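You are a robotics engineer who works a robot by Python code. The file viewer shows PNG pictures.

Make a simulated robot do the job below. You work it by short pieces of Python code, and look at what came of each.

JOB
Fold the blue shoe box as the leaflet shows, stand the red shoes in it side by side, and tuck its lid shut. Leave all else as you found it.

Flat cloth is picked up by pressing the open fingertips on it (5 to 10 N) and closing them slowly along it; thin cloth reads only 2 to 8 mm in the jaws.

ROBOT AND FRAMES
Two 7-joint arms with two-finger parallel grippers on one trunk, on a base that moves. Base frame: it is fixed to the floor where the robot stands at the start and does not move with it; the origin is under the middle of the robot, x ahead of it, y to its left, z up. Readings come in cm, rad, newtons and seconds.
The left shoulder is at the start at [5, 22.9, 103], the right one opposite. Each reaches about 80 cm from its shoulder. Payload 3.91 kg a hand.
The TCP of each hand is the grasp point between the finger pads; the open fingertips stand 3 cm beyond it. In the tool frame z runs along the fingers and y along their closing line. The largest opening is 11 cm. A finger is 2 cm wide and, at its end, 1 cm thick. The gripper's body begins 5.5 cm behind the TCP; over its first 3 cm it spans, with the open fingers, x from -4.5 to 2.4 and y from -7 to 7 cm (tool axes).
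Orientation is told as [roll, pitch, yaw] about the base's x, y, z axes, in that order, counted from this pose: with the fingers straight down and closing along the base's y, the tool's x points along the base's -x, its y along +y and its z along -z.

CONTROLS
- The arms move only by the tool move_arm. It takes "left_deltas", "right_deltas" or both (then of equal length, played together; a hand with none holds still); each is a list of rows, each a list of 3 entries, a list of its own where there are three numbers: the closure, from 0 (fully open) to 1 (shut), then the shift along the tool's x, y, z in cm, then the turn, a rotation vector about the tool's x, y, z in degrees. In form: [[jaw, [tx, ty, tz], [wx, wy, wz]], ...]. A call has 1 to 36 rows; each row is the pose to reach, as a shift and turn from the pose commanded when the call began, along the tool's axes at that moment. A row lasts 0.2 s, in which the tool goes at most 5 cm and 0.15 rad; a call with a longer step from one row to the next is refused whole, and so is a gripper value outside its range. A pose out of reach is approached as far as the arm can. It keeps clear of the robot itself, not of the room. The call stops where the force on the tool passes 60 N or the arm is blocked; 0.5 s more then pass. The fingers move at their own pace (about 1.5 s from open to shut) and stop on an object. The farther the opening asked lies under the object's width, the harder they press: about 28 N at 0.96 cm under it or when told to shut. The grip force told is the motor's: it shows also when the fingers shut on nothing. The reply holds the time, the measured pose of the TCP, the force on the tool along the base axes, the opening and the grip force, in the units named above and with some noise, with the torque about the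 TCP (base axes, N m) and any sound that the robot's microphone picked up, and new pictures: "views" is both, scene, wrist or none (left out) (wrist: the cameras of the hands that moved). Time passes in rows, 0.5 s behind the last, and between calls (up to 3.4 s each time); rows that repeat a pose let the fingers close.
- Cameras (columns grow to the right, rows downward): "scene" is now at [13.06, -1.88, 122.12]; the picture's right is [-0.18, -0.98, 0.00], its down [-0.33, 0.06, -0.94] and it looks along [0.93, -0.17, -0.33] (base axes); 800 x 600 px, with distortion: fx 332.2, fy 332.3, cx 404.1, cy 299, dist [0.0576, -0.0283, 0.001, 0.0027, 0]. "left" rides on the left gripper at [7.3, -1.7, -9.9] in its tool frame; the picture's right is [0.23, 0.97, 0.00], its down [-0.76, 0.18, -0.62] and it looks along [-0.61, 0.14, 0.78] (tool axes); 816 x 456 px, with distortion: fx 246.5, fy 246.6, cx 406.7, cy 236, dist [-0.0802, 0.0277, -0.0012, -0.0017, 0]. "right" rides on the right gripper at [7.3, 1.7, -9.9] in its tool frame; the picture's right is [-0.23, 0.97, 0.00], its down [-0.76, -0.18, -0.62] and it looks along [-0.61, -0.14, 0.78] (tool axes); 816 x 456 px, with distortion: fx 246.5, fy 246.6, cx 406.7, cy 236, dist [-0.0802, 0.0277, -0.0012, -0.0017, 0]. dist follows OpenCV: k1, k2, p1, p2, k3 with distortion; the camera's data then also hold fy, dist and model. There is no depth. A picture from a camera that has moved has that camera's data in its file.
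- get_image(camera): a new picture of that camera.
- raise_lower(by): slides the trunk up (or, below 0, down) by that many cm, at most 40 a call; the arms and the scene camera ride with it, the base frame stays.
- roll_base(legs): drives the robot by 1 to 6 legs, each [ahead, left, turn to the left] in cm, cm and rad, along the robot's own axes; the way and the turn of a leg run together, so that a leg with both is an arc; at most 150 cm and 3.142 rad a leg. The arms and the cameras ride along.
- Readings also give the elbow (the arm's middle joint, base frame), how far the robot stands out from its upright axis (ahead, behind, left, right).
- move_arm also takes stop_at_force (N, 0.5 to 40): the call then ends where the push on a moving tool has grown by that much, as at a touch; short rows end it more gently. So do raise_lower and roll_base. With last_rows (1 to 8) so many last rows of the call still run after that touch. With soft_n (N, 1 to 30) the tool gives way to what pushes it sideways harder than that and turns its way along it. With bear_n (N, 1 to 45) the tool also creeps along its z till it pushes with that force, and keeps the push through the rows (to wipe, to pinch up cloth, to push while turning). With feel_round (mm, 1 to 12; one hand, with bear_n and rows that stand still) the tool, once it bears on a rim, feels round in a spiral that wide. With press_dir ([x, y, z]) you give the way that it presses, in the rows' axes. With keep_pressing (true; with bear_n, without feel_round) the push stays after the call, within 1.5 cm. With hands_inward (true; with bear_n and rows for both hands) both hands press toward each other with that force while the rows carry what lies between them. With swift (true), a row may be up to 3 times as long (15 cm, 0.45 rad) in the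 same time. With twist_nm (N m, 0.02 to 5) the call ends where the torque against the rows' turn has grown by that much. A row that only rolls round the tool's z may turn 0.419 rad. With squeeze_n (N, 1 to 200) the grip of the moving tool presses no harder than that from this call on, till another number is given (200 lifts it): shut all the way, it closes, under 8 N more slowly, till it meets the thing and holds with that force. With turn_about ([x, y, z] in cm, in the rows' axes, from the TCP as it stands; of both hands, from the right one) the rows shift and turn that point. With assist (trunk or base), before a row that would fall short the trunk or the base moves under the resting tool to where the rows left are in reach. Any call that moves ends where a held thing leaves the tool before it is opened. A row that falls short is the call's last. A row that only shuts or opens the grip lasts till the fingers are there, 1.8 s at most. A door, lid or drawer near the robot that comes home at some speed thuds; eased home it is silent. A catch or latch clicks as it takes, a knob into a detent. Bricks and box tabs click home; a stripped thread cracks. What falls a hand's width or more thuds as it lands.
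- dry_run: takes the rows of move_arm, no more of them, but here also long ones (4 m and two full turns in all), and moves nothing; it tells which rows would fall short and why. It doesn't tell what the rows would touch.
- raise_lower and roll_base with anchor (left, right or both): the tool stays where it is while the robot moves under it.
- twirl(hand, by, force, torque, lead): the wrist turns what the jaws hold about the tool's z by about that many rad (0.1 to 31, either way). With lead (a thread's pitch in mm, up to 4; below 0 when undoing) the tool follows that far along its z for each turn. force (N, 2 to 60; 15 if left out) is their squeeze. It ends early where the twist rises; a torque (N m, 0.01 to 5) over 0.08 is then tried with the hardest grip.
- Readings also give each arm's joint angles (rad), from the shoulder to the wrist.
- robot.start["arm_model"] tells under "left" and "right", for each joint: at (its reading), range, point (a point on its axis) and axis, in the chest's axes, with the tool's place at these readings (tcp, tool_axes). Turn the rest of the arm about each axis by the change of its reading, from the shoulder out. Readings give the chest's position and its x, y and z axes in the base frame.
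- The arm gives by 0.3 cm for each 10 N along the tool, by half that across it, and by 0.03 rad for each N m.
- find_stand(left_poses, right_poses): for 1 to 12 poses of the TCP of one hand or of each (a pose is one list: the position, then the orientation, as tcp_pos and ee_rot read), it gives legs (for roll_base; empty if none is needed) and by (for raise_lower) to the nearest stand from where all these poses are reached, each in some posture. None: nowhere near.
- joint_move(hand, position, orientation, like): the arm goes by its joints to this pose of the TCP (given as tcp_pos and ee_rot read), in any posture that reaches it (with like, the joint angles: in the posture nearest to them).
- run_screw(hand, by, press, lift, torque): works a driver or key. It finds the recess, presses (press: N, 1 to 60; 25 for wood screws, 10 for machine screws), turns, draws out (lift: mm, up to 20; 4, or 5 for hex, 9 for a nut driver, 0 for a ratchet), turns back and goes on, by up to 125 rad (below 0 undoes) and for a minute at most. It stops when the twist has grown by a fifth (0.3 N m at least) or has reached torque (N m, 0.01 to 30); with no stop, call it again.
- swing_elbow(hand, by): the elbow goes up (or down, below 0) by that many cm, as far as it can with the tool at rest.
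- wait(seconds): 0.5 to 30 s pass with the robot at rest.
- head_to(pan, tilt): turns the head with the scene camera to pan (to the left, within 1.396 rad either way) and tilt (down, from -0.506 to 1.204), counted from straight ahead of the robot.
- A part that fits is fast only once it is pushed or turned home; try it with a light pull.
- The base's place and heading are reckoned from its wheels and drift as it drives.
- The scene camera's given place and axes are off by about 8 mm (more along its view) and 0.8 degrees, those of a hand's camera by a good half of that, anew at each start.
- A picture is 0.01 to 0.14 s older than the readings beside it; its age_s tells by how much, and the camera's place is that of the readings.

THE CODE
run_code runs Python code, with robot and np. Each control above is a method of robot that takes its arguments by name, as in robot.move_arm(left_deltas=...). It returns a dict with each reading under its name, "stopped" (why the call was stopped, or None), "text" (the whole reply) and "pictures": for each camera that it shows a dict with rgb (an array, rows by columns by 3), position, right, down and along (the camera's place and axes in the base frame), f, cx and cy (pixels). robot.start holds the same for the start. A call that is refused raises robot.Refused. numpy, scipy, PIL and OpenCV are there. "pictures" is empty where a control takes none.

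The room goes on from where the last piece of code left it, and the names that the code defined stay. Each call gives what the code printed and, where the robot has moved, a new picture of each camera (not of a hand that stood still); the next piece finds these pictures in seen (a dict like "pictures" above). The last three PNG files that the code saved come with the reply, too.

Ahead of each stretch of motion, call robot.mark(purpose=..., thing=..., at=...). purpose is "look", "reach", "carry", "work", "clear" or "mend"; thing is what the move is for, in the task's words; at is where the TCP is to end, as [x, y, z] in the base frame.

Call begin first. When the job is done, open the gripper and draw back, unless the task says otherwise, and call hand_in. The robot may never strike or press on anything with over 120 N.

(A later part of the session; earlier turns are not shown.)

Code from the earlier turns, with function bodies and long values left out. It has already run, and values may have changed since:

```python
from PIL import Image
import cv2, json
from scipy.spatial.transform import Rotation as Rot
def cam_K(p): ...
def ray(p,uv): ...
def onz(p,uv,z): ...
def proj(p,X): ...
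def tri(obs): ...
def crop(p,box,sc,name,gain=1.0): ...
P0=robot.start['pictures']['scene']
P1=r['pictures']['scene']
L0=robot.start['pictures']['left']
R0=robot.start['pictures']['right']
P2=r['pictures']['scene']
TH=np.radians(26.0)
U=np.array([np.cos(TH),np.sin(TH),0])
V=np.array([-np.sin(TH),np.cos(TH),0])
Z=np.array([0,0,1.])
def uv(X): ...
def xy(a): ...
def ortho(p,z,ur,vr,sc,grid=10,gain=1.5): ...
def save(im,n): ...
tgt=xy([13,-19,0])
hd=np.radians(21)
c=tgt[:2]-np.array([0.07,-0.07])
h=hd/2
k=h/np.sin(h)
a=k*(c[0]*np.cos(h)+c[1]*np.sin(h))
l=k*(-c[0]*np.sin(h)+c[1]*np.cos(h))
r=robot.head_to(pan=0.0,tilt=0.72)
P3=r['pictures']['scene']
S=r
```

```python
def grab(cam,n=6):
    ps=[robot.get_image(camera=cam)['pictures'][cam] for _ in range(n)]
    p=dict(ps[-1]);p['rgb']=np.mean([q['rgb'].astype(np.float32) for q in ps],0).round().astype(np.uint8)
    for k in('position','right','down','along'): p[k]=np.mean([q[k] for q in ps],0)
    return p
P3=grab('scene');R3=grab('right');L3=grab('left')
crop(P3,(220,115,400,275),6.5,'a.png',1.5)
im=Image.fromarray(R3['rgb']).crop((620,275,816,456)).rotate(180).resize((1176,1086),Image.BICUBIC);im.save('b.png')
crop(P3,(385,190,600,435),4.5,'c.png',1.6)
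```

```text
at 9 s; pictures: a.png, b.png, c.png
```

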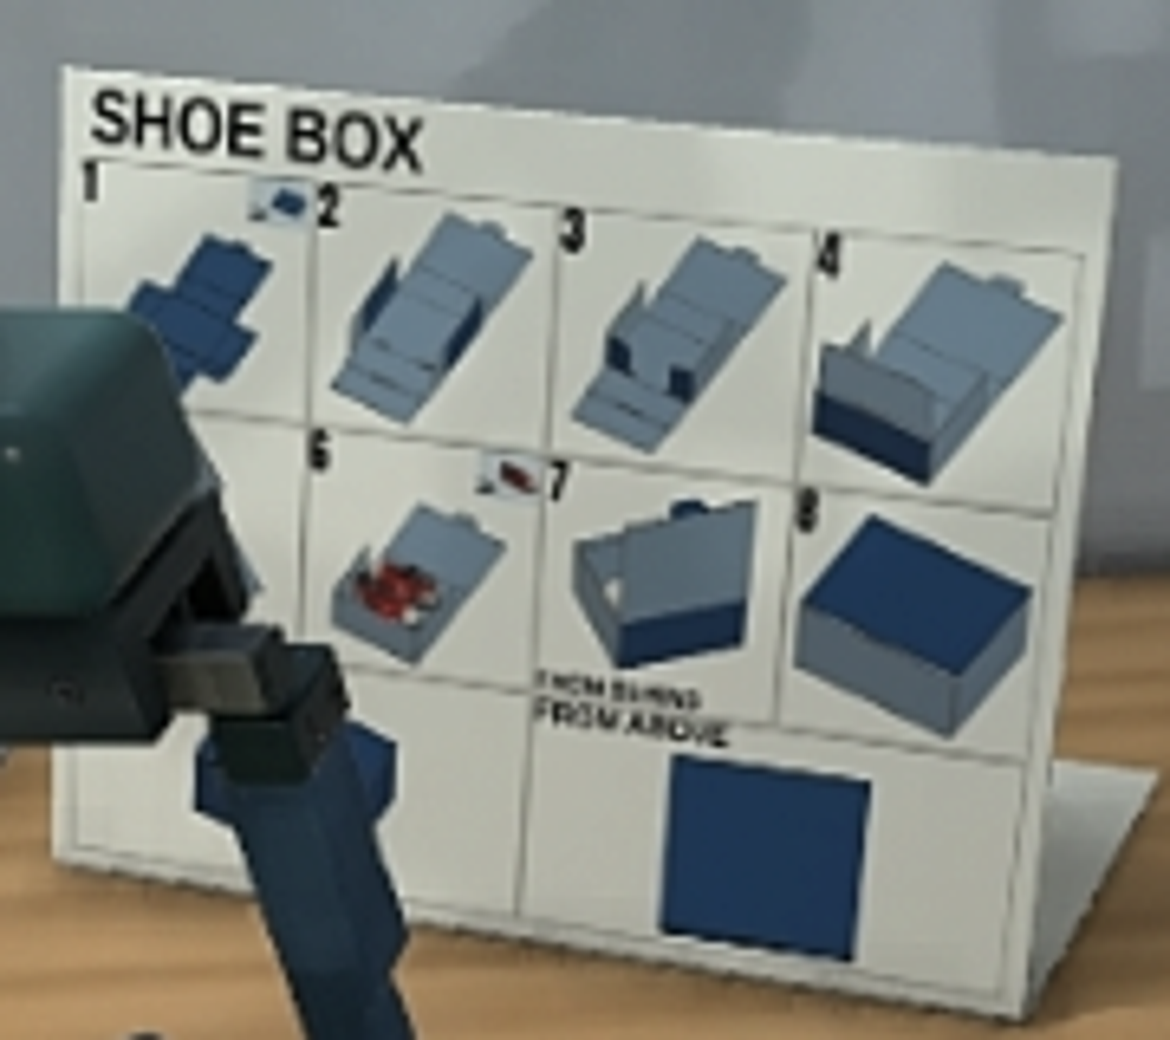

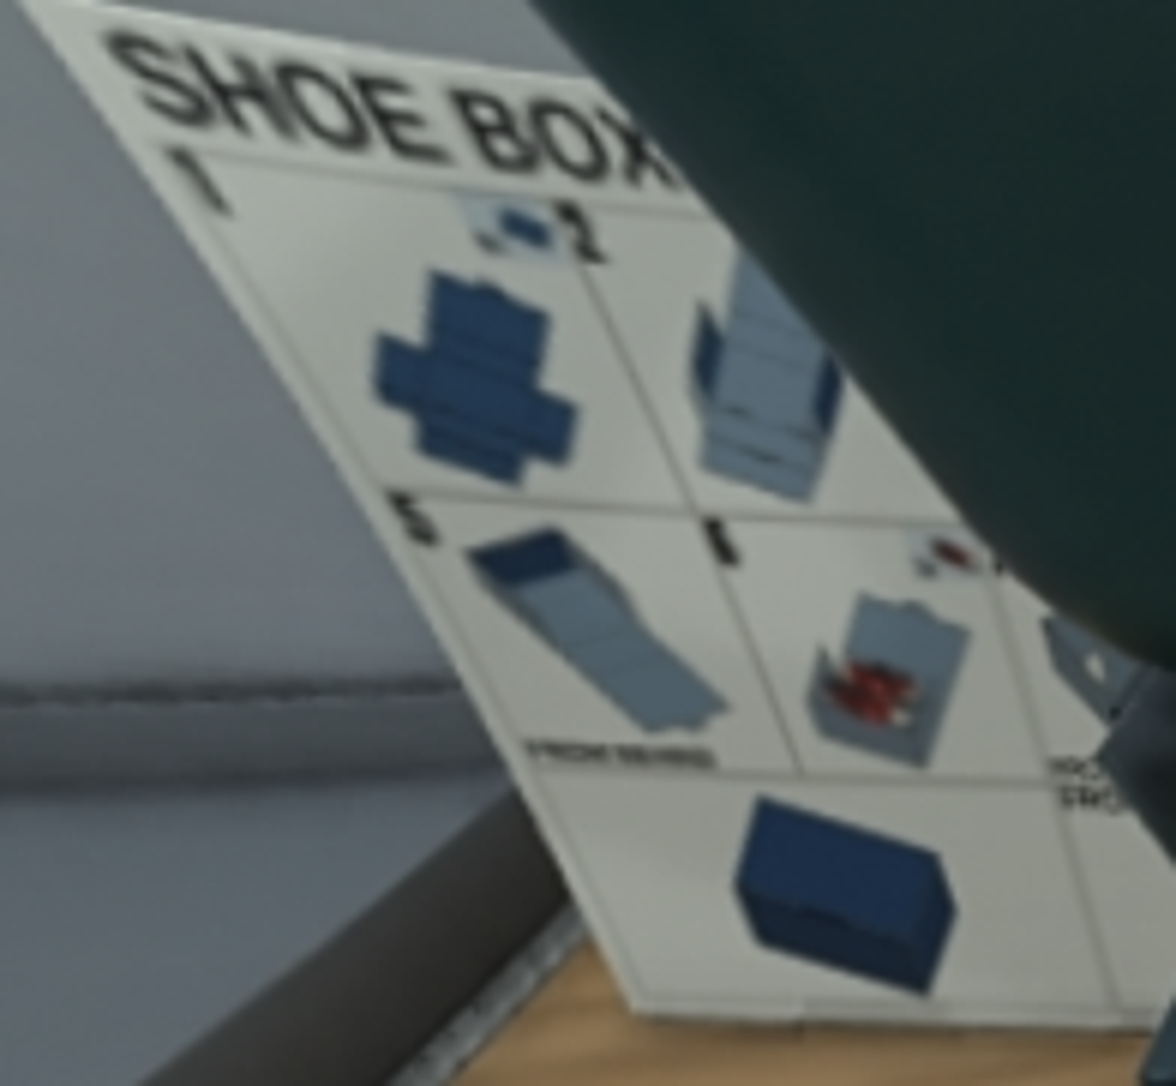

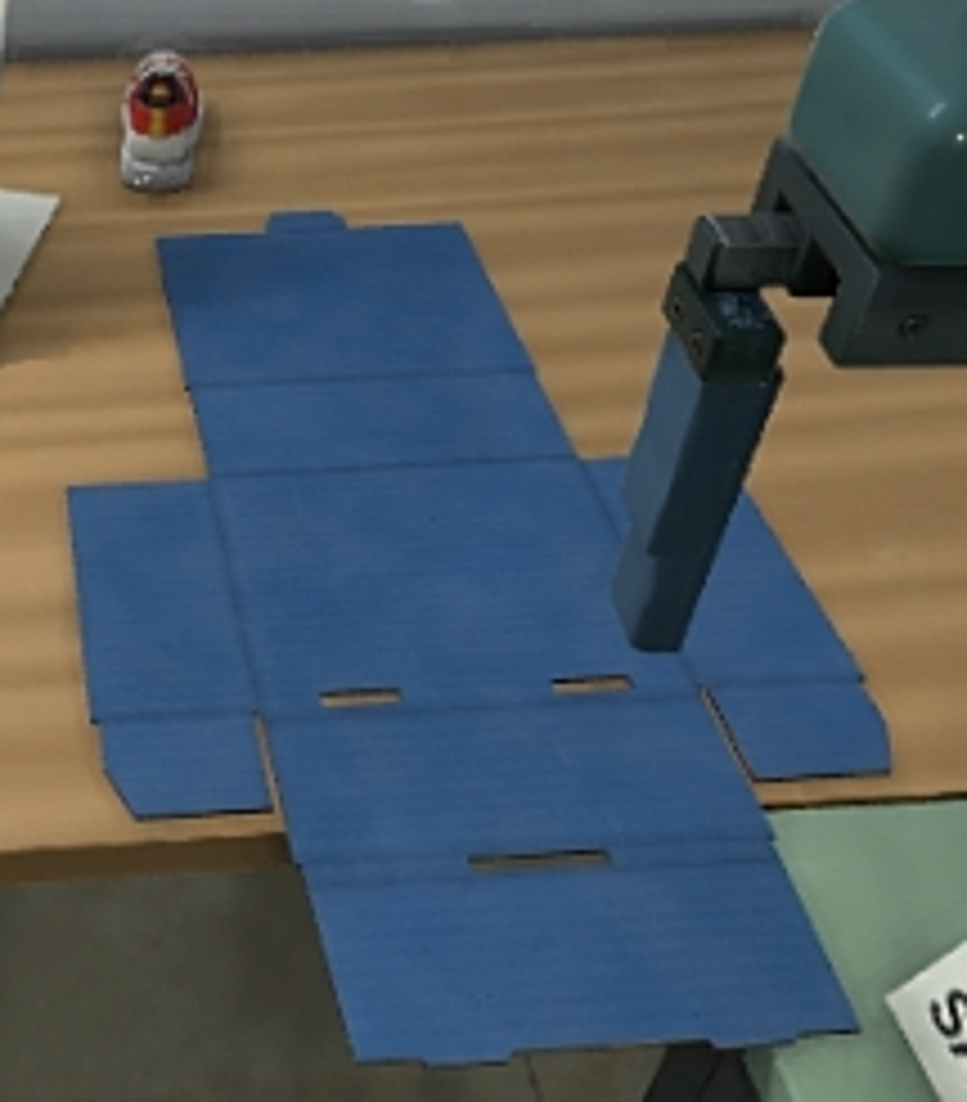

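```python
save(ortho(P3,79.9,(48,112),(-62,-20),17,grid=5,gain=1.8),'a.png')
save(ortho(L3,79.9,(48,112),(-62,-20),17,grid=5,gain=1.4),'b.png')
save(ortho(R3,79.9,(48,112),(-62,-20),17,grid=5,gain=1.4),'c.png')
```

```text
at 9 s; pictures: a.png, b.png, c.png
```

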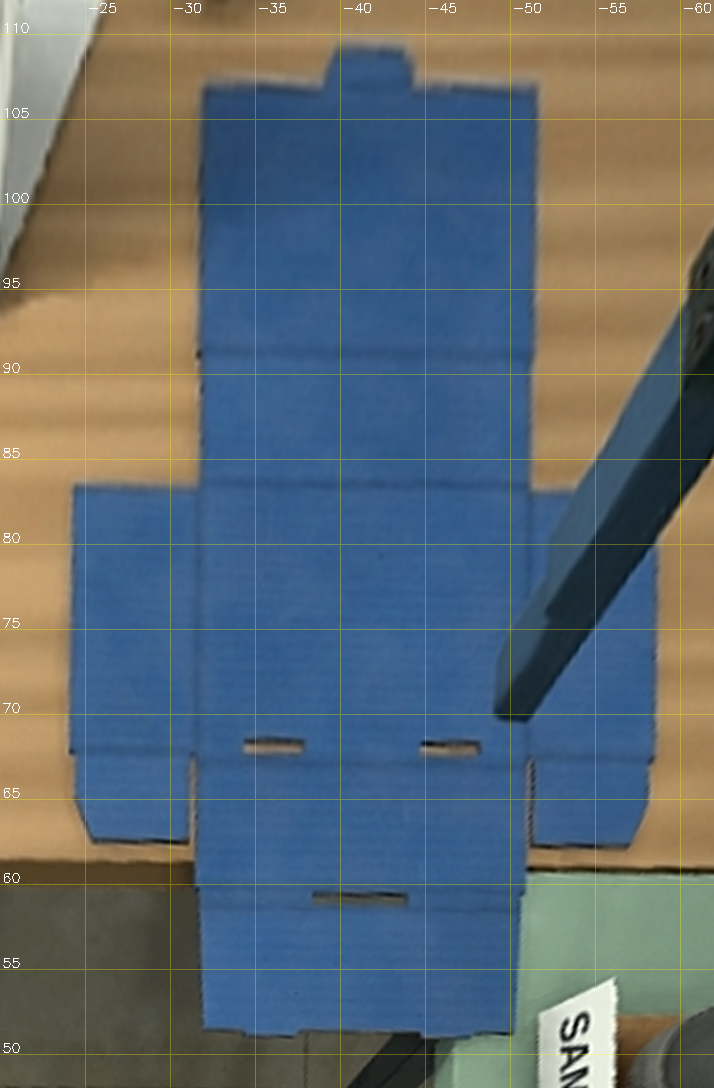

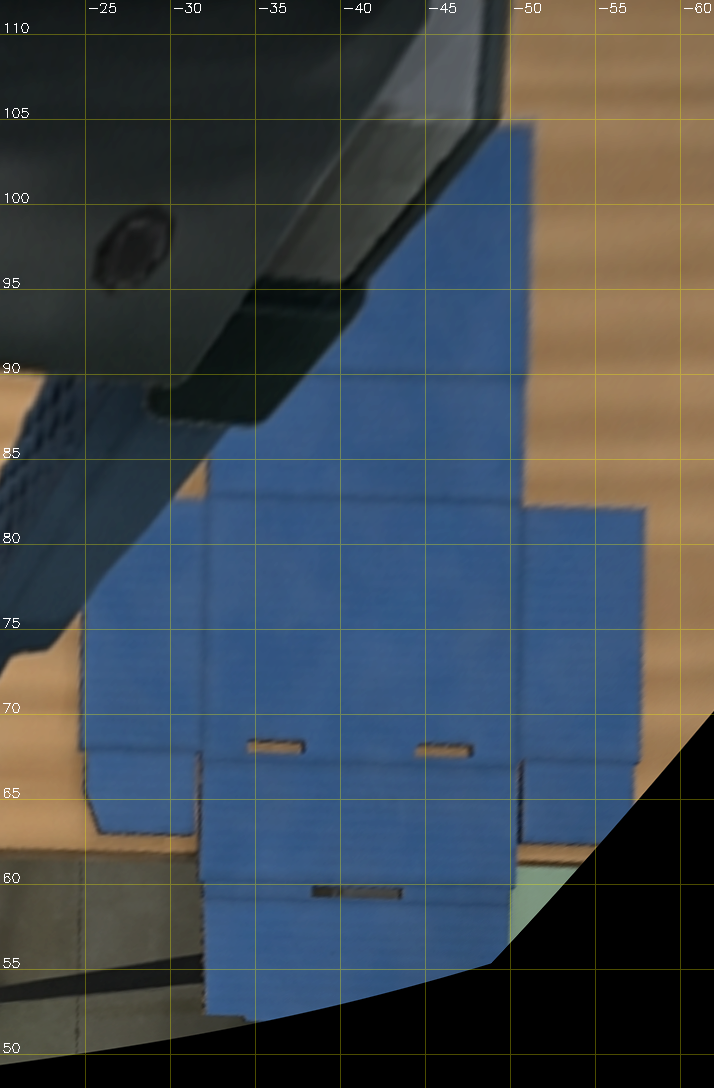

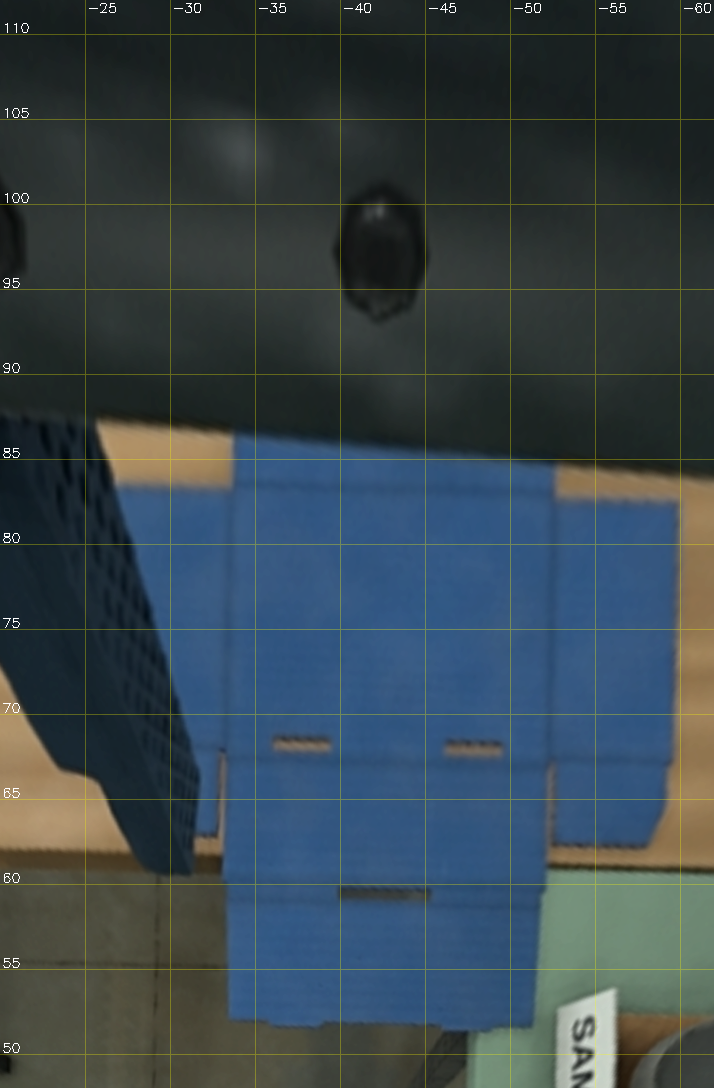

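```python
R0m=np.diag([-1.,1,-1])
def Rof(e): return Rot.from_euler('xyz',e).as_matrix()@R0m
def pose(r,h): return np.array(r[h+'_tcp_pos'],float),Rof(r[h+'_ee_rot'])
def tiles(items,sc=10,w=30,gain=2.0):
    out=[]
    for p,(x,y),pts in items:
        x=int(round(x));y=int(round(y))
        im=np.pad(p['rgb'],((w,w),(w,w),(0,0)))[y:y+2*w,x:x+2*w]
        im=cv2.resize(np.clip(im*float(gain),0,255).astype(np.uint8),None,fx=sc,fy=sc,interpolation=cv2.INTER_CUBIC)
        for q in pts: cv2.circle(im,(int((q[0]-x+w+.5)*sc),int((q[1]-y+w+.5)*sc)),2,(255,0,0),-1)
        cv2.putText(im,'%d,%d'%(x-w,y-w),(3,14),0,0.5,(255,255,0),1)
        out.append(im)
    while len(out)%4: out.append(out[0]*0)
    return np.vstack([np.hstack(out[i:i+4]) for i in range(0,len(out),4)])
def tipc(r,h,s):
    t,Rm=pose(r,h);g=r[h+'_finger_gap']/2
    return np.array([t+Rm@np.array([a,s*(g+b),3.]) for a in(-1,1) for b in(0,1)])
it=[]
for p,r,hs in((R3,S,['right']),(L3,S,['left']),(P3,S,['left','right']),(P0,robot.start,['left','right'])):
    for h in hs:
        for s in(-1,1):
            q=proj(p,tipc(r,h,s));it.append((p,q.mean(0),q))
save(tiles(it,sc=6,w=28,gain=2.3),'a.png')
```

```text
at 9 s; pictures: a.png
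```

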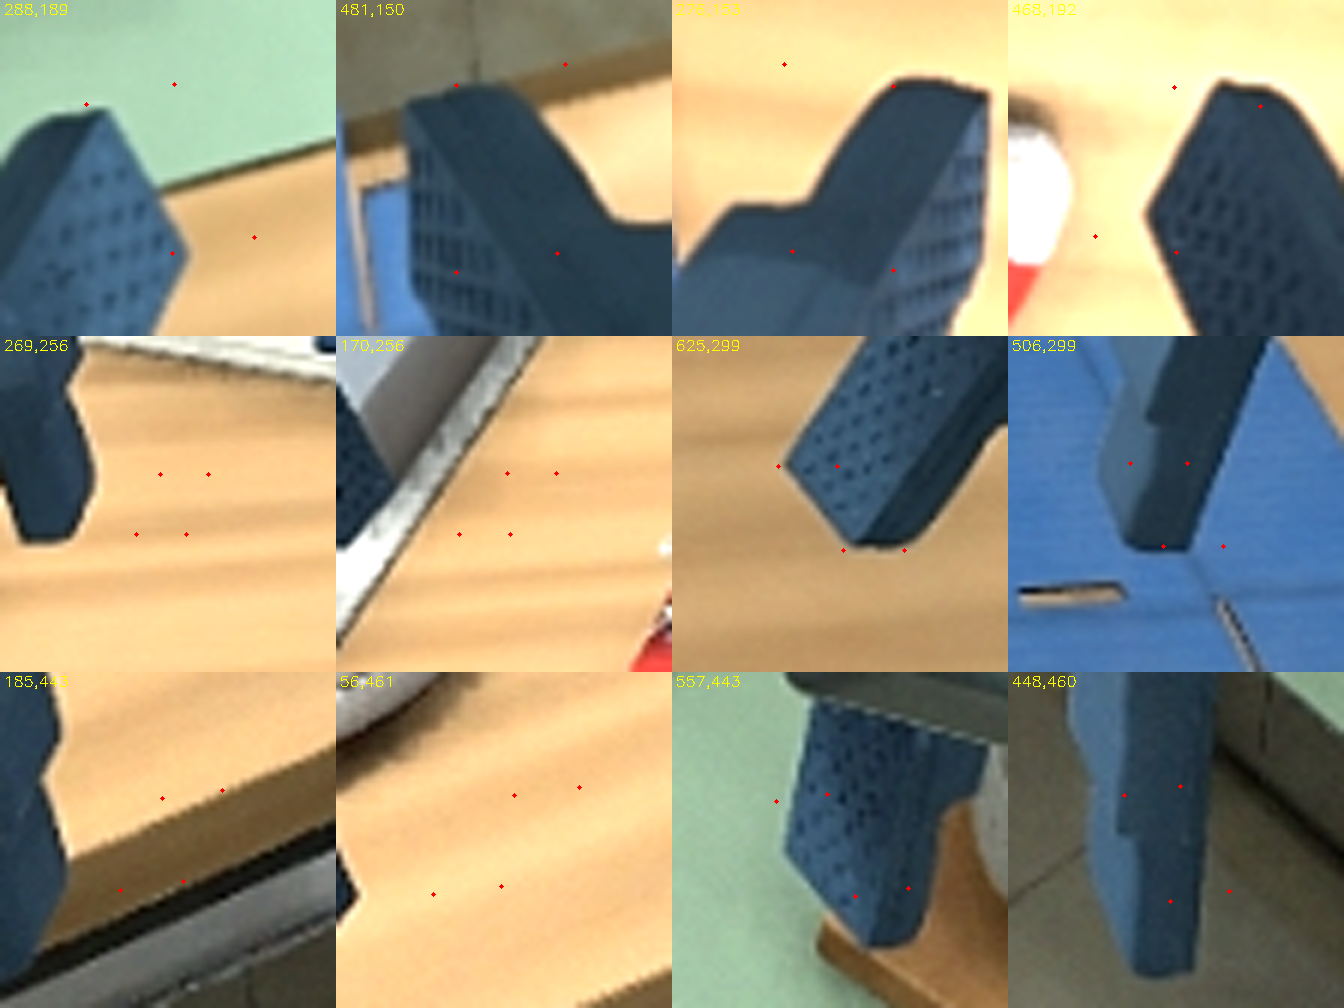

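```python
from scipy.optimize import least_squares
org=[(int(round(c[0]))-28,int(round(c[1]))-28) for _,c,_ in it]
def tp(i,x,y): return (org[i][0]+(x-336*(i%4))/6-.5,org[i][1]+(y-336*(i//4))/6-.5)
def padc(r,h,s,a):
    t,Rm=pose(r,h);return t+Rm@np.array([a,s*r[h+'_finger_gap']/2,3.])
S0=robot.start
fix=[('right',R3,padc(S,'right',-1,1),tp(0,106,109)),('right',R3,padc(S,'right',-1,-1),tp(0,189,254)),
('right',R3,padc(S,'right',1,1),tp(1,407,103)),('right',R3,padc(S,'right',1,-1),tp(1,411,288)),
('left',L3,padc(S,'left',-1,1),tp(2,989,92)),('left',L3,padc(S,'left',-1,-1),tp(2,979,275)),
('left',L3,padc(S,'left',1,1),tp(3,1221,80)),('left',L3,padc(S,'left',1,-1),tp(3,1146,214)),
('scene',P3,padc(S,'left',-1,1),tp(4,22,543)),('scene',P3,padc(S,'left',1,-1),tp(5,393,490)),
('scene',P3,padc(S,'right',-1,-1),tp(6,785,465)),('scene',P3,padc(S,'right',-1,1),tp(6,852,545)),('scene',P3,padc(S,'right',1,1),tp(7,1190,551)),
('scene',P0,padc(S0,'right',-1,-1),tp(10,785,850)),('scene',P0,padc(S0,'right',-1,1),tp(10,868,947)),('scene',P0,padc(S0,'right',1,1),tp(11,1195,971)),
('scene',P0,padc(S0,'left',1,-1),tp(9,360,895))]
def o2p(p,c): return proj(p,xy([112-c[1]/17,-20-c[0]/17,79.9]))[0]
F3={'A':{'P':(74,486)},'B':{'L':(646,508),'R':(679,501)},'C':{'P':(274,747),'L':(276,746),'R':(302,744)},'D':{'P':(450,749),'L':(444,750),'R':(473,749)},
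'E':{'P':(360,899),'L':(357,892),'R':(384,894)},'F':{'P':(204,1028),'L':(205,1015),'R':(229,1020)},'G':{'P':(514,1033),'R':(533,1027)},
'H':{'P':(538,84),'L':(534,121)},'I':{'P':(92,842),'L':(100,833)},'J':{'P':(630,846),'R':(649,846)},'K':{'P':(531,490),'L':(523,506),'R':(556,499)},'M':{'P':(199,487),'L':(206,499),'R':(232,489)},'N':{'P':(203,84)}}
cams={'P':('scene',P3),'L':('left',L3),'R':('right',R3)}
obs=[(n,cams[c][0],cams[c][1],o2p(cams[c][1],q),0) for n,d in F3.items() for c,q in d.items()]
for n,q in dict(N=(192,256),H=(492,180),B=(780,275),J=(995,432),G=(1052,597),F=(675,784),I=(372,692),A=(180,466),M=(330,416),K=(672,310),C=(556,525),D=(751,450),E=(762,583)).items():
    obs.append((n,'scene',P0,np.array(q)/5+[239.5,279.5],1))
for n,q in dict(N=(123,162),H=(472,181),B=(868,398),F=(580,860),I=(246,612),A=(85,342),M=(240,351),K=(686,386),C=(485,550),D=(774,578),E=(761,722)).items():
    obs.append((n,'scene',P1,np.array(q)/4.5+[539.5,219.5],1))
for n,q in dict(G=(168,300),F=(683,206),J=(328,550),E=(620,436),D=(682,611)).items():
    obs.append((n,'left',L0,np.array(q)/5+[59.5,179.5],1))
CAL={k:np.zeros(6) for k in('scene','left','right')}
def cal(p,c,x=None):
    x=CAL[c] if x is None else x
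    B=np.stack([p['right'],p['down'],p['along']],1);u_,_,vt=np.linalg.svd(B);B=u_@vt
    q=dict(p);q['position']=p['position']+B@x[:3];B=B@Rot.from_rotvec(x[3:]).as_matrix()
    q['right'],q['down'],q['along']=B.T;return q
names=sorted(F3)
def unpack(x): return dict(scene=x[:6],left=x[6:12],right=x[12:18]),x[18],x[19:22],x[22:].reshape(-1,2)
def res(x):
    C,z,dr,pts=unpack(x);out=[]
    for c,p,X,q in fix: out+=list((proj(cal(p,c,C[c]),X)[0]-q)/1.5)
    for n,c,p,q,st in obs:
        X=np.r_[pts[names.index(n)],z]
        if st: X=Rot.from_rotvec([0,0,dr[2]]).apply(X)+[dr[0],dr[1],0]
        out+=list((proj(cal(p,c,C[c]),X)[0]-q)/0.5)
    for c in C: out+=list(C[c]/np.array([1,1,1,.015,.015,.015]))
    out+=list(dr/[1,1,.01])
    return np.array(out)
x0=np.r_[np.zeros(18),79.5,0,0,0,np.array([onz(o[2],[o[3]],79.9)[0,:2] for o in [next(o for o in obs if o[0]==n) for n in names]]).ravel()]
sol=least_squares(res,x0,loss='soft_l1');C,zt,dr,pts=unpack(sol.x)
np.set_printoptions(precision=3)
print(C,zt,dr,np.sqrt(np.mean(sol.fun**2)));print(sol.fun[:34].round(1))
for n,q in zip(names,pts): print(n,uv(np.r_[q,0])[:2])
CAL=C
save(ortho(cal(P3,'scene'),zt,(48,112),(-62,-20),17,grid=5,gain=1.8),'a.png')
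```

```text
{'scene': array([ 0.79 , -0.041,  2.213, -0.   ,  0.016,  0.012]), 'left': array([-0.597,  0.113, -0.685, -0.003, -0.003,  0.001]), 'right': array([ 0.714, -0.294,  0.237, -0.004, -0.009,  0.002])} 79.97192496846738 [-0.039  0.11  -0.003] 0.6118268926786351
[ 0.5 -0.2  0.9  0.6 -0.4 -0.1 -0.2  0.3 -0.4 -0.3 -0.  -1.1 -1.1 -0.1 -1.4  1.  -0.5 -0.2  0.8 -0.8 -0.8 -0.8 -0.4  0.2  0.6  0.1 -1.8 -0.3 -1.6  0.3 -0.1
 -0.   0.6  0.6]
A [ 83.194 -26.283]
B [ 82.388 -59.767]
C [ 68.182 -37.508]
D [ 67.847 -47.546]
E [ 59.377 -42.265]
F [ 52.107 -33.174]
G [ 51.593 -50.852]
H [105.65  -53.281]
I [ 62.989 -26.966]
J [ 62.092 -57.691]
K [ 82.518 -52.412]
M [ 83.076 -33.421]
N [105.984 -34.082]
at 9 s; pictures: a.png
```

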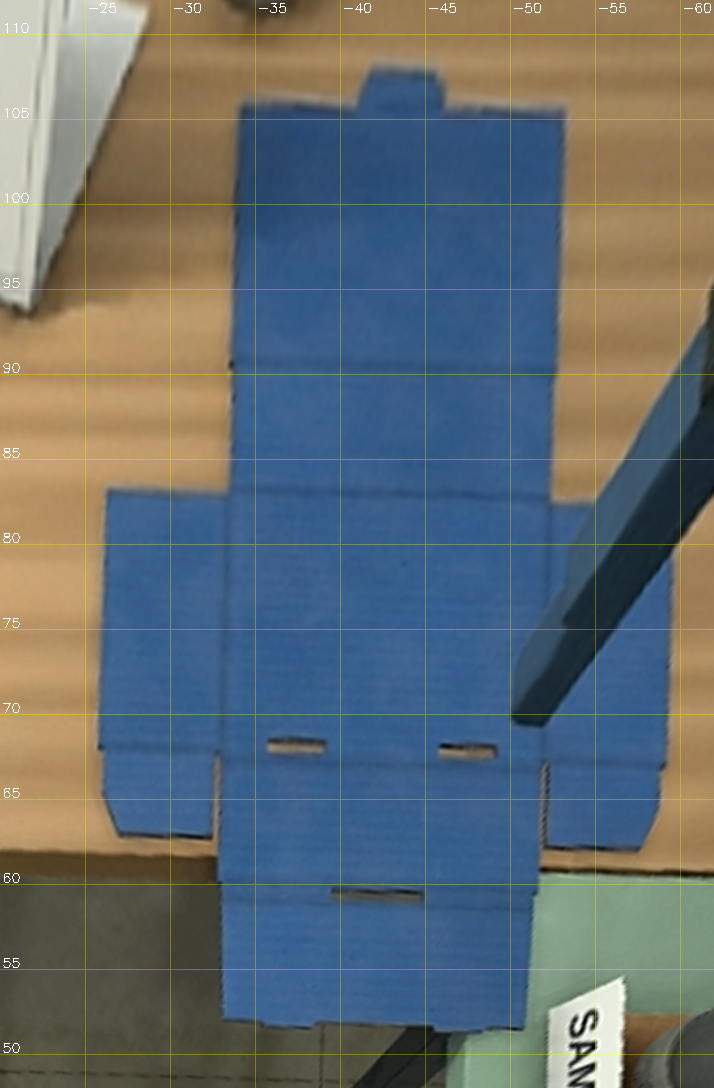

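```python
TH=np.radians(24.5)
U=np.array([np.cos(TH),np.sin(TH),0]);V=np.array([-np.sin(TH),np.cos(TH),0])
AM=robot.start['arm_model']
def fk(h,q):
    m=AM[h];Rm=np.eye(3);t=np.zeros(3);P=[];A=[]
    for i in range(7):
        p=np.array(m['point'][i]);a=np.array(m['axis'][i]);a=a/np.linalg.norm(a)
        P.append(Rm@p+t);A.append(Rm@a)
        Ri=Rot.from_rotvec(a*(q[i]-m['at'][i])).as_matrix()
        t=Rm@(p-Ri@p)+t;Rm=Rm@Ri
    return Rm@np.array(m['tcp'])+t,Rm@np.array(m['tool_axes']).T,np.array(P),np.array(A)
def Rz(a): return Rot.from_rotvec([0,0,a]).as_matrix()
def ik(h,pos,Rw,stand,q0,n=80,keep=0.02):
    # stand: x,y,heading,chest z
    Rc=Rz(stand[2]);pt=Rc.T@(pos-np.array([stand[0],stand[1],stand[3]]));Rt=Rc.T@Rw
    q=np.array(q0,float);rg=np.array(AM[h]['range'])
    for _ in range(n):
        t,Rm,P,A=fk(h,q);e=np.r_[(pt-t)/30,Rot.from_matrix(Rt@Rm.T).as_rotvec()]
        if np.linalg.norm(e)<1e-3: break
        J=np.vstack([np.cross(A,t-P).T/30,A.T])
        w=np.ones(7)
        for k in range(3):
            Jw=J*w;dq=w*(Jw.T@np.linalg.solve(Jw@Jw.T+1e-3*np.eye(6),e))
            bad=((q+dq>rg[:,1])&(q>rg[:,1]-.01))|((q+dq<rg[:,0])&(q<rg[:,0]+.01))
            if not (bad&(w>0)).any(): break
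            w[bad]=0
        q=np.clip(q+dq*min(1,.25/max(np.abs(dq).max(),1e-9)),rg[:,0],rg[:,1])
    return q,np.linalg.norm(e),Rc@P[3]+np.array([stand[0],stand[1],stand[3]])
for h in('left','right'):
    t,Rm,P,A=fk(h,S[h+'_joint angles']);print(np.array(S['chest axes']).T@t+S['chest position'],S[h+'_tcp_pos'])
# box frame: origin under the middle of the front crease
BX=dict(o=np.array([78.95,-8.8,79.7]),a=np.radians(24.4))
def bw(p): return BX['o']+np.array(p,float)@Rz(BX['a']).T
def wb(p): return (np.array(p,float)-BX['o'])@Rz(BX['a'])
def Rb(yaw=0,tx=0,ty=0):
    # yaw about the fingers, then lean: tx>0 points the fingers to +Y, ty>0 points them to +X (box axes, degrees)
    return Rz(BX['a'])@Rot.from_rotvec(np.radians([tx,-ty,0])).as_matrix()@Rz(np.radians(yaw))@R0m
def tipP(p,Rw,off=(0,0,3)): return bw(p)-Rw@np.array(off,float)
tests={'left':[((5,17.8,0),Rb(-90)),((5,7,4),Rb(-90,-20)),((10,3,0),Rb(-90,-15)),((10,3,0),Rb(-90)),((0.5,0,5),Rb(-90,-20)),((-10,0,-1),Rb(0,0,70)),((0,0,9),Rb(0,0,50))],
'right':[((5,-17.8,0),Rb(90)),((5,-7,4),Rb(90,20)),((10,-3,0),Rb(90,20)),((13,0,0),Rb(90,10)),((0.5,0,5),Rb(90,20)),((20,-10.6,0),Rb(90))]}
for su,sv,sh in((26,-22,-15),(28,-24,-20),(30,-24,-25)):
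    c=xy([su,sv,0]);st=[c[0],c[1],TH+np.radians(sh),115]
    print(su,sv,sh)
    for h in tests:
        q=S[h+'_joint angles']
        for p,Rw in tests[h]:
            q,e,el=ik(h,tipP(p,Rw),Rw,st,q);print(' ',h,p,q.round(2),round(e,3),uv(el).round(0))
```

```text
[ 55.087  22.522 107.812] [55.07, 22.57, 107.77]
[ 61.535 -16.42  108.171] [61.53, -16.43, 108.13]
26 -22 -15
  left (5, 17.8, 0) [ 1.13  0.53 -1.41  1.64  1.19 -1.53 -0.22] 0.0 [ 65.   6. 104.]
  left (5, 7, 4) [ 1.11  0.42 -1.28  1.59  1.23 -1.32 -0.23] 0.0 [ 65.   3. 103.]
  left (10, 3, 0) [ 1.15  0.18 -1.33  1.14  1.23 -1.3  -0.41] 0.0 [ 65.  -5. 103.]
  left (10, 3, 0) [ 1.24 -0.02 -1.42  0.88  1.21 -1.48 -0.42] 0.0 [ 64. -11. 105.]
  left (0.5, 0, 5) [ 1.14  0.23 -1.33  1.56  1.17 -1.34 -0.06] 0.0 [ 65.  -3. 103.]
  left (-10, 0, -1) [ 0.45 -0.2  -1.65  1.42 -0.74 -1.9   1.69] 0.0 [ 47. -12.  88.]
  left (0, 0, 9) [ 0.66 -0.17 -1.2   1.67 -0.33 -1.93  1.29] 0.0 [ 54. -13.  92.]
  right (5, -17.8, 0) [ 1.82  0.46 -2.57  1.83 -2.2   0.64 -3.  ] 0.533 [ 49. -65. 120.]
  right (5, -7, 4) [ 1.93  0.41 -2.57  1.88 -2.08  0.28 -3.  ] 0.476 [ 49. -63. 124.]
  right (10, -3, 0) [ 1.82  0.26 -2.57  1.68 -2.05  0.19 -3.  ] 0.476 [ 52. -60. 121.]
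  right (13, 0, 0) [ 1.84  0.09 -2.57  1.61 -1.91  0.34 -3.  ] 0.495 [ 54. -55. 122.]
  right (0.5, 0, 5) [ 2.02  0.28 -2.57  1.99 -1.92  0.27 -3.  ] 0.347 [ 50. -60. 127.]
  right (20, -10.6, 0) [ 1.76  0.19 -2.57  1.46 -2.09  0.45 -3.  ] 0.665 [ 53. -58. 119.]
28 -24 -20
  left (5, 17.8, 0) [ 1.07  0.73 -1.38  1.85  1.18 -1.53 -0.13] 0.0 [ 67.   6. 104.]
  left (5, 7, 4) [ 1.05  0.62 -1.26  1.81  1.21 -1.31 -0.12] 0.0 [ 68.   3. 103.]
  left (10, 3, 0) [ 1.1   0.4  -1.31  1.42  1.2  -1.31 -0.27] 0.0 [ 69.  -4. 102.]
  left (10, 3, 0) [ 1.19  0.23 -1.4   1.23  1.19 -1.52 -0.25] 0.001 [ 69.  -9. 104.]
  left (0.5, 0, 5) [ 1.09  0.4  -1.31  1.78  1.13 -1.36  0.06] 0.0 [ 69.  -3. 102.]
  left (-10, 0, -1) [ 0.4  -0.11 -1.65  1.54 -0.79 -2.01  1.69] 0.0 [ 50. -13.  87.]
  left (0, 0, 9) [ 0.52 -0.1  -1.13  1.85 -0.48 -2.    1.21] 0.0 [ 54. -14.  89.]
  right (5, -17.8, 0) [ 1.85  0.32 -2.57  1.84 -2.15  0.61 -3.  ] 0.503 [ 49. -65. 122.]
  right (5, -7, 4) [ 1.95  0.26 -2.57  1.88 -2.03  0.23 -3.  ] 0.446 [ 49. -64. 125.]
  right (10, -3, 0) [ 1.84  0.12 -2.57  1.68 -1.99  0.17 -3.  ] 0.456 [ 52. -60. 122.]
  right (13, 0, 0) [ 1.86 -0.05 -2.57  1.61 -1.86  0.31 -3.  ] 0.482 [ 54. -55. 122.]
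  right (0.5, 0, 5) [ 2.05  0.12 -2.57  1.98 -1.86  0.19 -3.  ] 0.321 [ 50. -59. 128.]
  right (20, -10.6, 0) [ 1.79  0.06 -2.57  1.47 -2.04  0.44 -3.  ] 0.651 [ 53. -58. 120.]
30 -24 -25
  left (5, 17.8, 0) [ 1.02  0.86 -1.36  2.    1.16 -1.52 -0.03] 0.0 [ 71.   7. 104.]
  left (5, 7, 4) [ 1.01  0.75 -1.25  1.96  1.17 -1.3  -0.  ] 0.0 [ 71.   4. 103.]
  left (10, 3, 0) [ 1.05  0.54 -1.3   1.6   1.17 -1.31 -0.15] 0.0 [ 72.  -3. 102.]
  left (10, 3, 0) [ 1.15  0.37 -1.38  1.42  1.18 -1.54 -0.12] 0.001 [ 73.  -8. 103.]
  left (0.5, 0, 5) [ 1.06  0.51 -1.3   1.92  1.09 -1.38  0.18] 0.0 [ 72.  -4. 102.]
  left (-10, 0, -1) [ 0.26 -0.09 -1.53  1.57 -0.98 -2.    1.62] 0.0 [ 49. -13.  85.]
  left (0, 0, 9) [ 0.36 -0.12 -1.04  1.93 -0.69 -2.    1.1 ] 0.0 [ 53. -15.  87.]
  right (5, -17.8, 0) [ 1.87  0.23 -2.57  1.84 -2.14  0.59 -3.  ] 0.498 [ 49. -65. 122.]
  right (5, -7, 4) [ 1.97  0.17 -2.57  1.88 -2.02  0.2  -3.  ] 0.44 [ 49. -63. 125.]
  right (10, -3, 0) [ 1.85  0.03 -2.57  1.68 -1.98  0.14 -3.  ] 0.453 [ 52. -60. 122.]
  right (13, 0, 0) [ 1.88 -0.14 -2.57  1.61 -1.85  0.28 -3.  ] 0.48 [ 54. -54. 123.]
  right (0.5, 0, 5) [ 2.08  0.02 -2.57  1.98 -1.85  0.14 -3.  ] 0.315 [ 50. -58. 129.]
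  right (20, -10.6, 0) [ 1.8  -0.03 -2.57  1.48 -2.04  0.42 -3.  ] 0.648 [ 53. -58. 120.]
at 9 s; pictures: none, as the robot has not moved
```

```python
qR=np.array(S['right_joint angles']);qRf=qR.copy();qRf[4]+=np.pi;qRf[5]*=-1;qRf[6]+=np.pi
print(qRf,fk('right',qRf)[0],fk('right',qR)[0])
for su,sv,sh in((27,-22,-17),):
    c=xy([su,sv,0]);st=[c[0],c[1],TH+np.radians(sh),115]
    h='right';q=qRf
    for p,Rw in tests[h]:
        q,e,el=ik(h,tipP(p,Rw),Rw,st,q);print(' ',h,p,q.round(2),round(e,3),uv(el).round(0))
cP3,cR3,cL3,cP0=cal(P3,'scene'),cal(R3,'right'),cal(L3,'left'),cal(P0,'scene')
crop(P3,(570,330,800,500),5,'a.png',1.6)
crop(R3,(70,80,370,270),4,'b.png',1.5)
for a,b in(((597,402),(349,162)),((583,409),(338,177)),((650,475),(319,90)),((625,487),(298,98))):
    print(uv(tri([(cP3,a),(cR3,b)])[0]))
save(ortho(cP3,79.7,(30,140),(-80,40),8),'c.png')
```

```text
[ 1.48   0.84  -1.033  2.089  1.761 -2.007  1.274] [ 36.751 -19.564  -6.948] [ 36.74  -19.558  -6.949]
  right (5, -17.8, 0) [ 1.18  0.58 -1.35  1.26  1.26 -1.47 -1.2 ] 0.0 [ 45. -67. 105.]
  right (5, -7, 4) [ 1.14  0.54 -1.21  1.35  1.5  -1.46 -1.14] 0.001 [ 45. -66. 104.]
  right (10, -3, 0) [ 1.15  0.29 -1.25  1.01  1.46 -1.39 -1.24] 0.0 [ 50. -60. 103.]
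  right (13, 0, 0) [ 1.23  0.08 -1.34  0.8   1.35 -1.41 -1.19] 0.0 [ 53. -55. 105.]
  right (0.5, 0, 5) [ 1.11  0.54 -1.24  1.63  1.45 -1.44 -0.86] 0.0 [ 45. -66. 103.]
  right (20, -10.6, 0) [ 1.32 -0.06 -1.4   0.28  1.3  -1.38 -1.52] 0.119 [ 55. -47. 109.]
[ 51.178 -48.586  87.822]
[ 59.815 -58.455  69.282]
[ 42.111 -48.656  88.237]
[ 43.796 -54.949  75.65 ]
at 9 s; pictures: a.png, b.png, c.png
```

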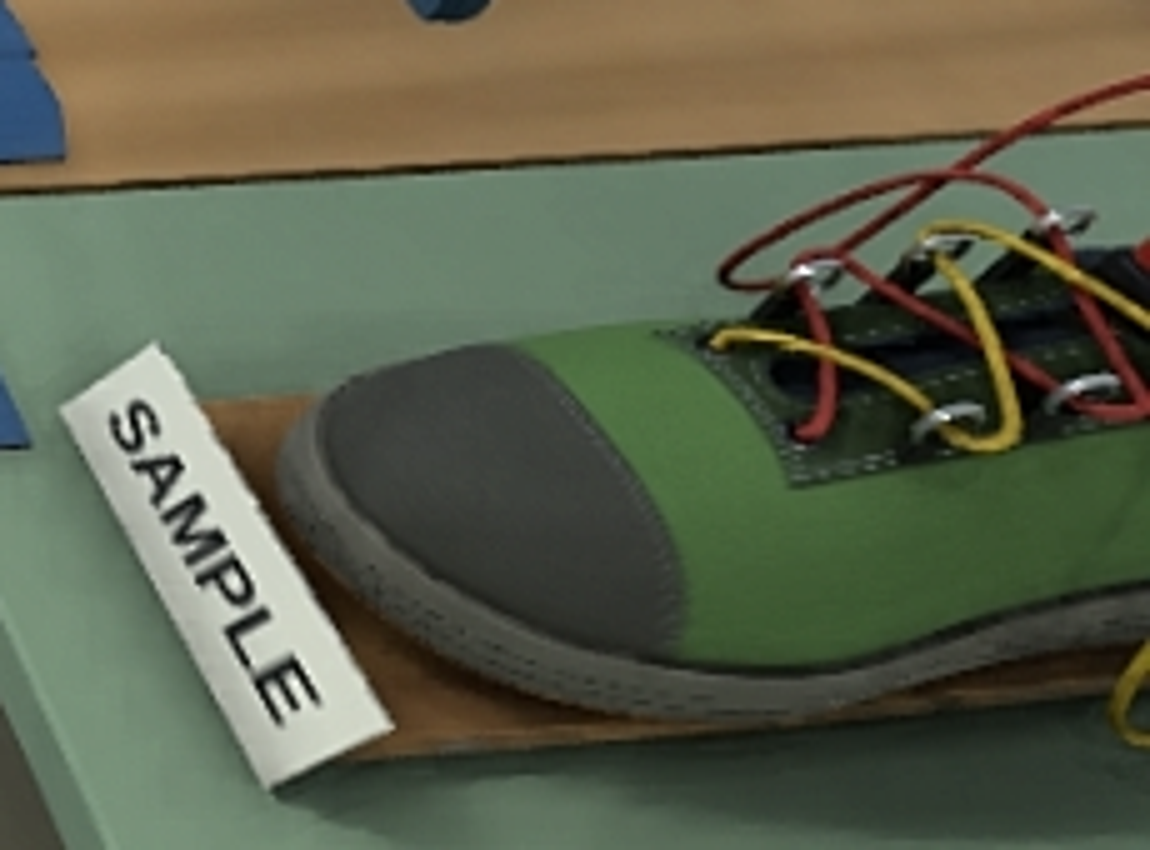

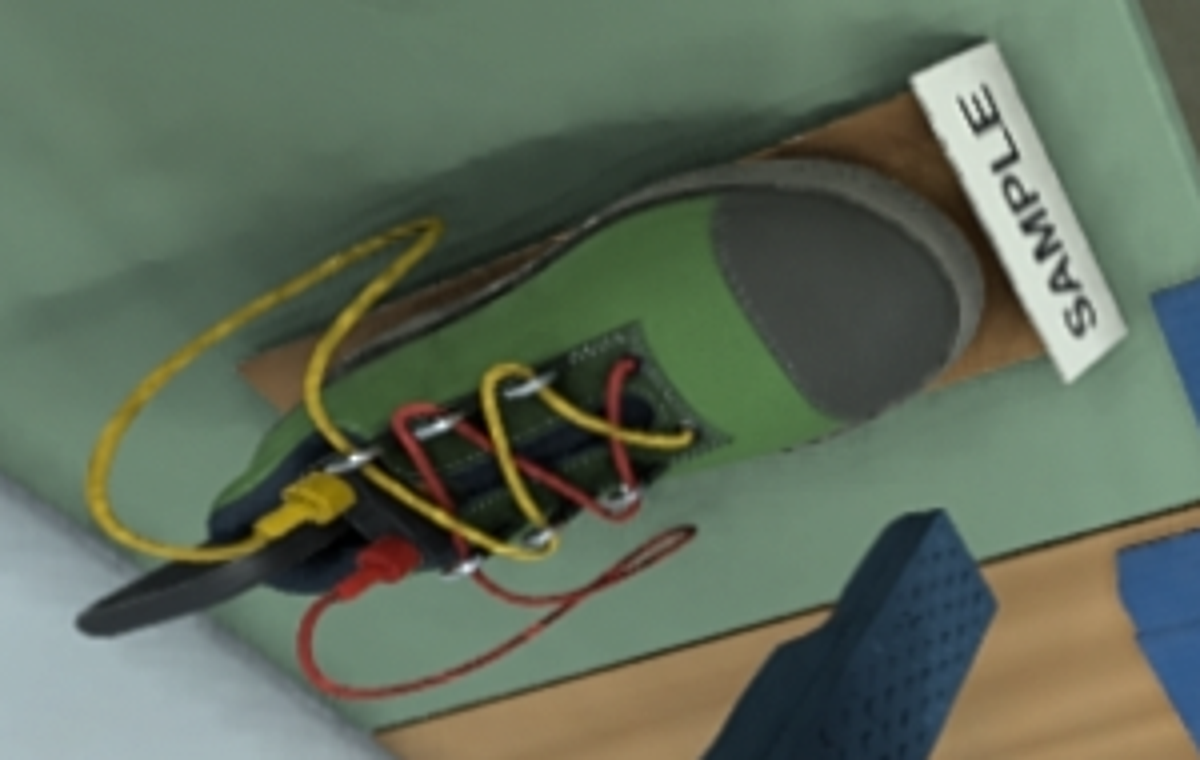

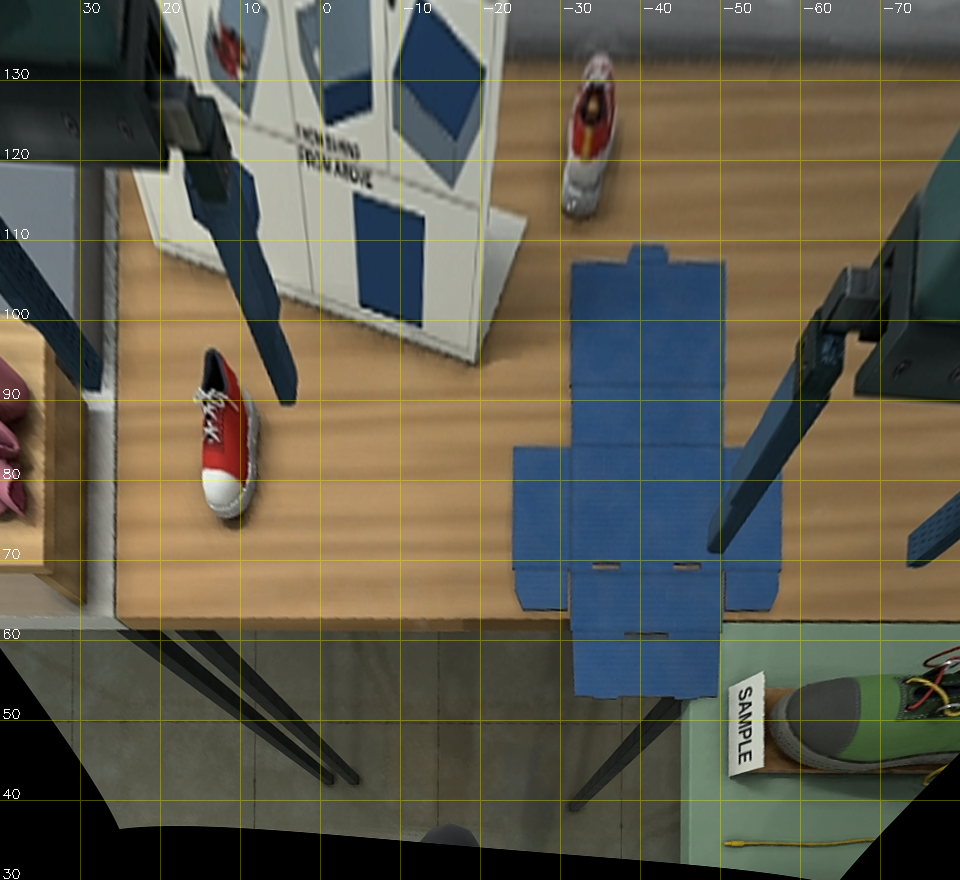

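```python
for a,b in(((733,384.4),(225.5,204)),((783,374),(185.5,221.8)),((759.5,413.5),(202,176)),((601,399),(336.5,175)),((648.5,475),(297.5,99))):
    x,e=tri([(cP3,a),(cR3,b)]);print(uv(x),e)
print('heel tab',uv(onz(cR3,[(90,236)],100)),uv(onz(cR3,[(90,236)],105)),uv(onz(cR3,[(90,236)],95)))
from scipy.spatial.transform import Slerp
from scipy.interpolate import PchipInterpolator
ST={'r':S}
CMD={h:list(pose(S,h))+[0.0] for h in('left','right')}
def sync(r,hs=('left','right')):
    for h in hs: CMD[h][:2]=pose(r,h)
def path(h,wps,v=4.0,w=0.13,n=None,smooth=True):
    # wps: (tcp, R, jaw); returns poses, one per row
    P=[CMD[h][0]]+[np.array(x[0],float) for x in wps];Rs=[CMD[h][1]]+[x[1] for x in wps];J=[CMD[h][2]]
    for x in wps: J.append(J[-1] if len(x)<3 or x[2] is None else x[2])
    vv=[x[3] if len(x)>3 else v for x in wps]
    d=[max(np.linalg.norm(P[i+1]-P[i])/vv[i],Rot.from_matrix(Rs[i].T@Rs[i+1]).magnitude()/w,abs(J[i+1]-J[i])/0.14,1e-3) for i in range(len(wps))]
    s=np.r_[0,np.cumsum(d)];sl=Slerp(s,Rot.from_matrix(np.array(Rs)))
    f=PchipInterpolator(s,np.array(P)) if smooth and len(wps)>1 else (lambda t:np.stack([np.interp(t,s,np.array(P)[:,k]) for k in range(3)],-1))
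    N=n or max(1,int(np.ceil(s[-1]-1e-6)))
    while True:
        t=np.minimum(np.linspace(0,s[-1],N+1),s[-1]);X=f(t)
        if n or np.linalg.norm(np.diff(X,axis=0),axis=1).max()<4.9: break
        N+=1
    return [(X[i],sl(t[i]).as_matrix(),float(np.interp(t[i],s,J))) for i in range(1,N+1)]
def rows(h,ps):
    p0,R0_=CMD[h][:2]
    return [[float(np.clip(j,0,1)),[float(a) for a in R0_.T@(p-p0)],[float(a) for a in np.degrees(Rot.from_matrix(R0_.T@Rm).as_rotvec())]] for p,Rm,j in ps]
def tipb(r,h):
    t,Rm=pose(r,h);return wb(t+3*Rm[:,2])
def rep(r,hs=('left','right')):
    print('t',r['time'],'stopped:',r['stopped'],[l for l in r['text'].split('\n') if any(k in l.lower() for k in('sound','click','thud','short','heard','crack','mean','micro'))])
    for h in hs: print(' ',h,'tip',tipb(r,h).round(2),'F',(np.array(r[h+'_ft_force'])@Rz(BX['a'])).round(1),'gap',r[h+'_finger_gap'],r[h+'_gripper_force'],'elb',uv(r[h+'_elbow']).round(0),'q',np.round(r[h+'_joint angles'],2))
def go(left=None,right=None,dry=False,quiet=False,**kw):
    ps={h:list(x) for h,x in(('left',left),('right',right)) if x}
    n=max(len(x) for x in ps.values())
    for x in ps.values(): x+=[x[-1]]*(n-len(x))
    if dry:
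        t=robot.dry_run(**{h+'_deltas':rows(h,x[:36]) for h,x in ps.items()})['text'];print('dry',n,t);return t
    for k in range(0,n,36):
        r=robot.move_arm(**{h+'_deltas':rows(h,x[k:k+36]) for h,x in ps.items()},**kw)
        for h,x in ps.items(): CMD[h]=list(x[k:k+36][-1])
        if r['stopped'] or 'bear_n' in kw or 'soft_n' in kw:
            sync(r,ps)
            if r['stopped']: break
    ST['r']=r
    if not quiet: rep(r,ps)
    return r
def W(p,Rw,jaw=None,v=None): return (tipP(p,Rw),Rw,jaw)+((v,) if v else ())
def mark(purpose,thing,p): robot.mark(purpose=purpose,thing=thing,at=[float(round(a,1)) for a in p])
def drive_to(u,v,hrel,**kw):
    x,y,h0=ST['r']['robot x, y, heading'];hd=TH+np.radians(hrel)-h0
    c=Rz(h0).T@(xy([u,v,0])-[x,y,0]);h=hd/2;k=h/np.sin(h) if abs(h)>1e-6 else 1
    r=robot.roll_base(legs=[[float(k*(c[0]*np.cos(h)+c[1]*np.sin(h))),float(k*(-c[0]*np.sin(h)+c[1]*np.cos(h))),float(hd)]],**kw)
    ST['r']=r;sync(r);print(r['stopped'],uv([*r['robot x, y, heading'][:2],0]),np.degrees(r['robot x, y, heading'][2]-TH));return r
```

```text
[ 50.716 -66.068  90.361] [0.08286094395969297, 0.08286094395969658]
[ 50.919 -72.519  91.573] [0.1038087179958494, 0.10380871799584993]
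[ 46.507 -66.069  90.248] [0.061617414250040414, 0.06161741425004601]
[ 54.127 -52.876  83.077] [0.07500074268419255, 0.07500074268420252]
[ 43.063 -52.799  83.288] [0.10347190867536793, 0.10347190867537494]
heel tab [[ 46.641 -71.781 100.   ]] [[ 45.377 -62.157 105.   ]] [[ 47.905 -81.405  95.   ]]
at 9 s; pictures: none, as the robot has not moved
```

```python
mark("reach","blue shoe box",xy([56.5,-51.4,108]))
r=drive_to(28,-22,-17)
P4=cal(grab('scene'),'scene');R4=cal(grab('right'),'right');L4=cal(grab('left'),'left');S4=r
rep(r)
save(ortho(P4,80,(48,112),(-62,-20),17,grid=5,gain=1.8),'a.png')
save(ortho(L4,80,(48,112),(-62,-20),17,grid=5,gain=1.4),'b.png')
save(ortho(R4,80,(48,112),(-62,-20),17,grid=5,gain=1.4),'c.png')
```

```text
None [ 27.875 -22.22    0.   ] -16.65047820670772
t 10.4 stopped: None []
  left tip [ 7.95 24.17 25.1 ] F [ 0.8 -0.2  0. ] gap 11.02 0.1 elb [ 69.   9. 114.] q [ 1.48  0.72 -1.08  1.79  1.6  -2.01  1.06]
  right tip [-10.57 -10.54  25.39] F [-0.3  0.3  0.1] gap 11.02 0.0 elb [ 41. -73. 114.] q [ 1.48  0.84 -1.03  2.09 -1.38  2.01 -1.87]
at 10 s; pictures: scene, right, left, a.png, b.png, c.png
```

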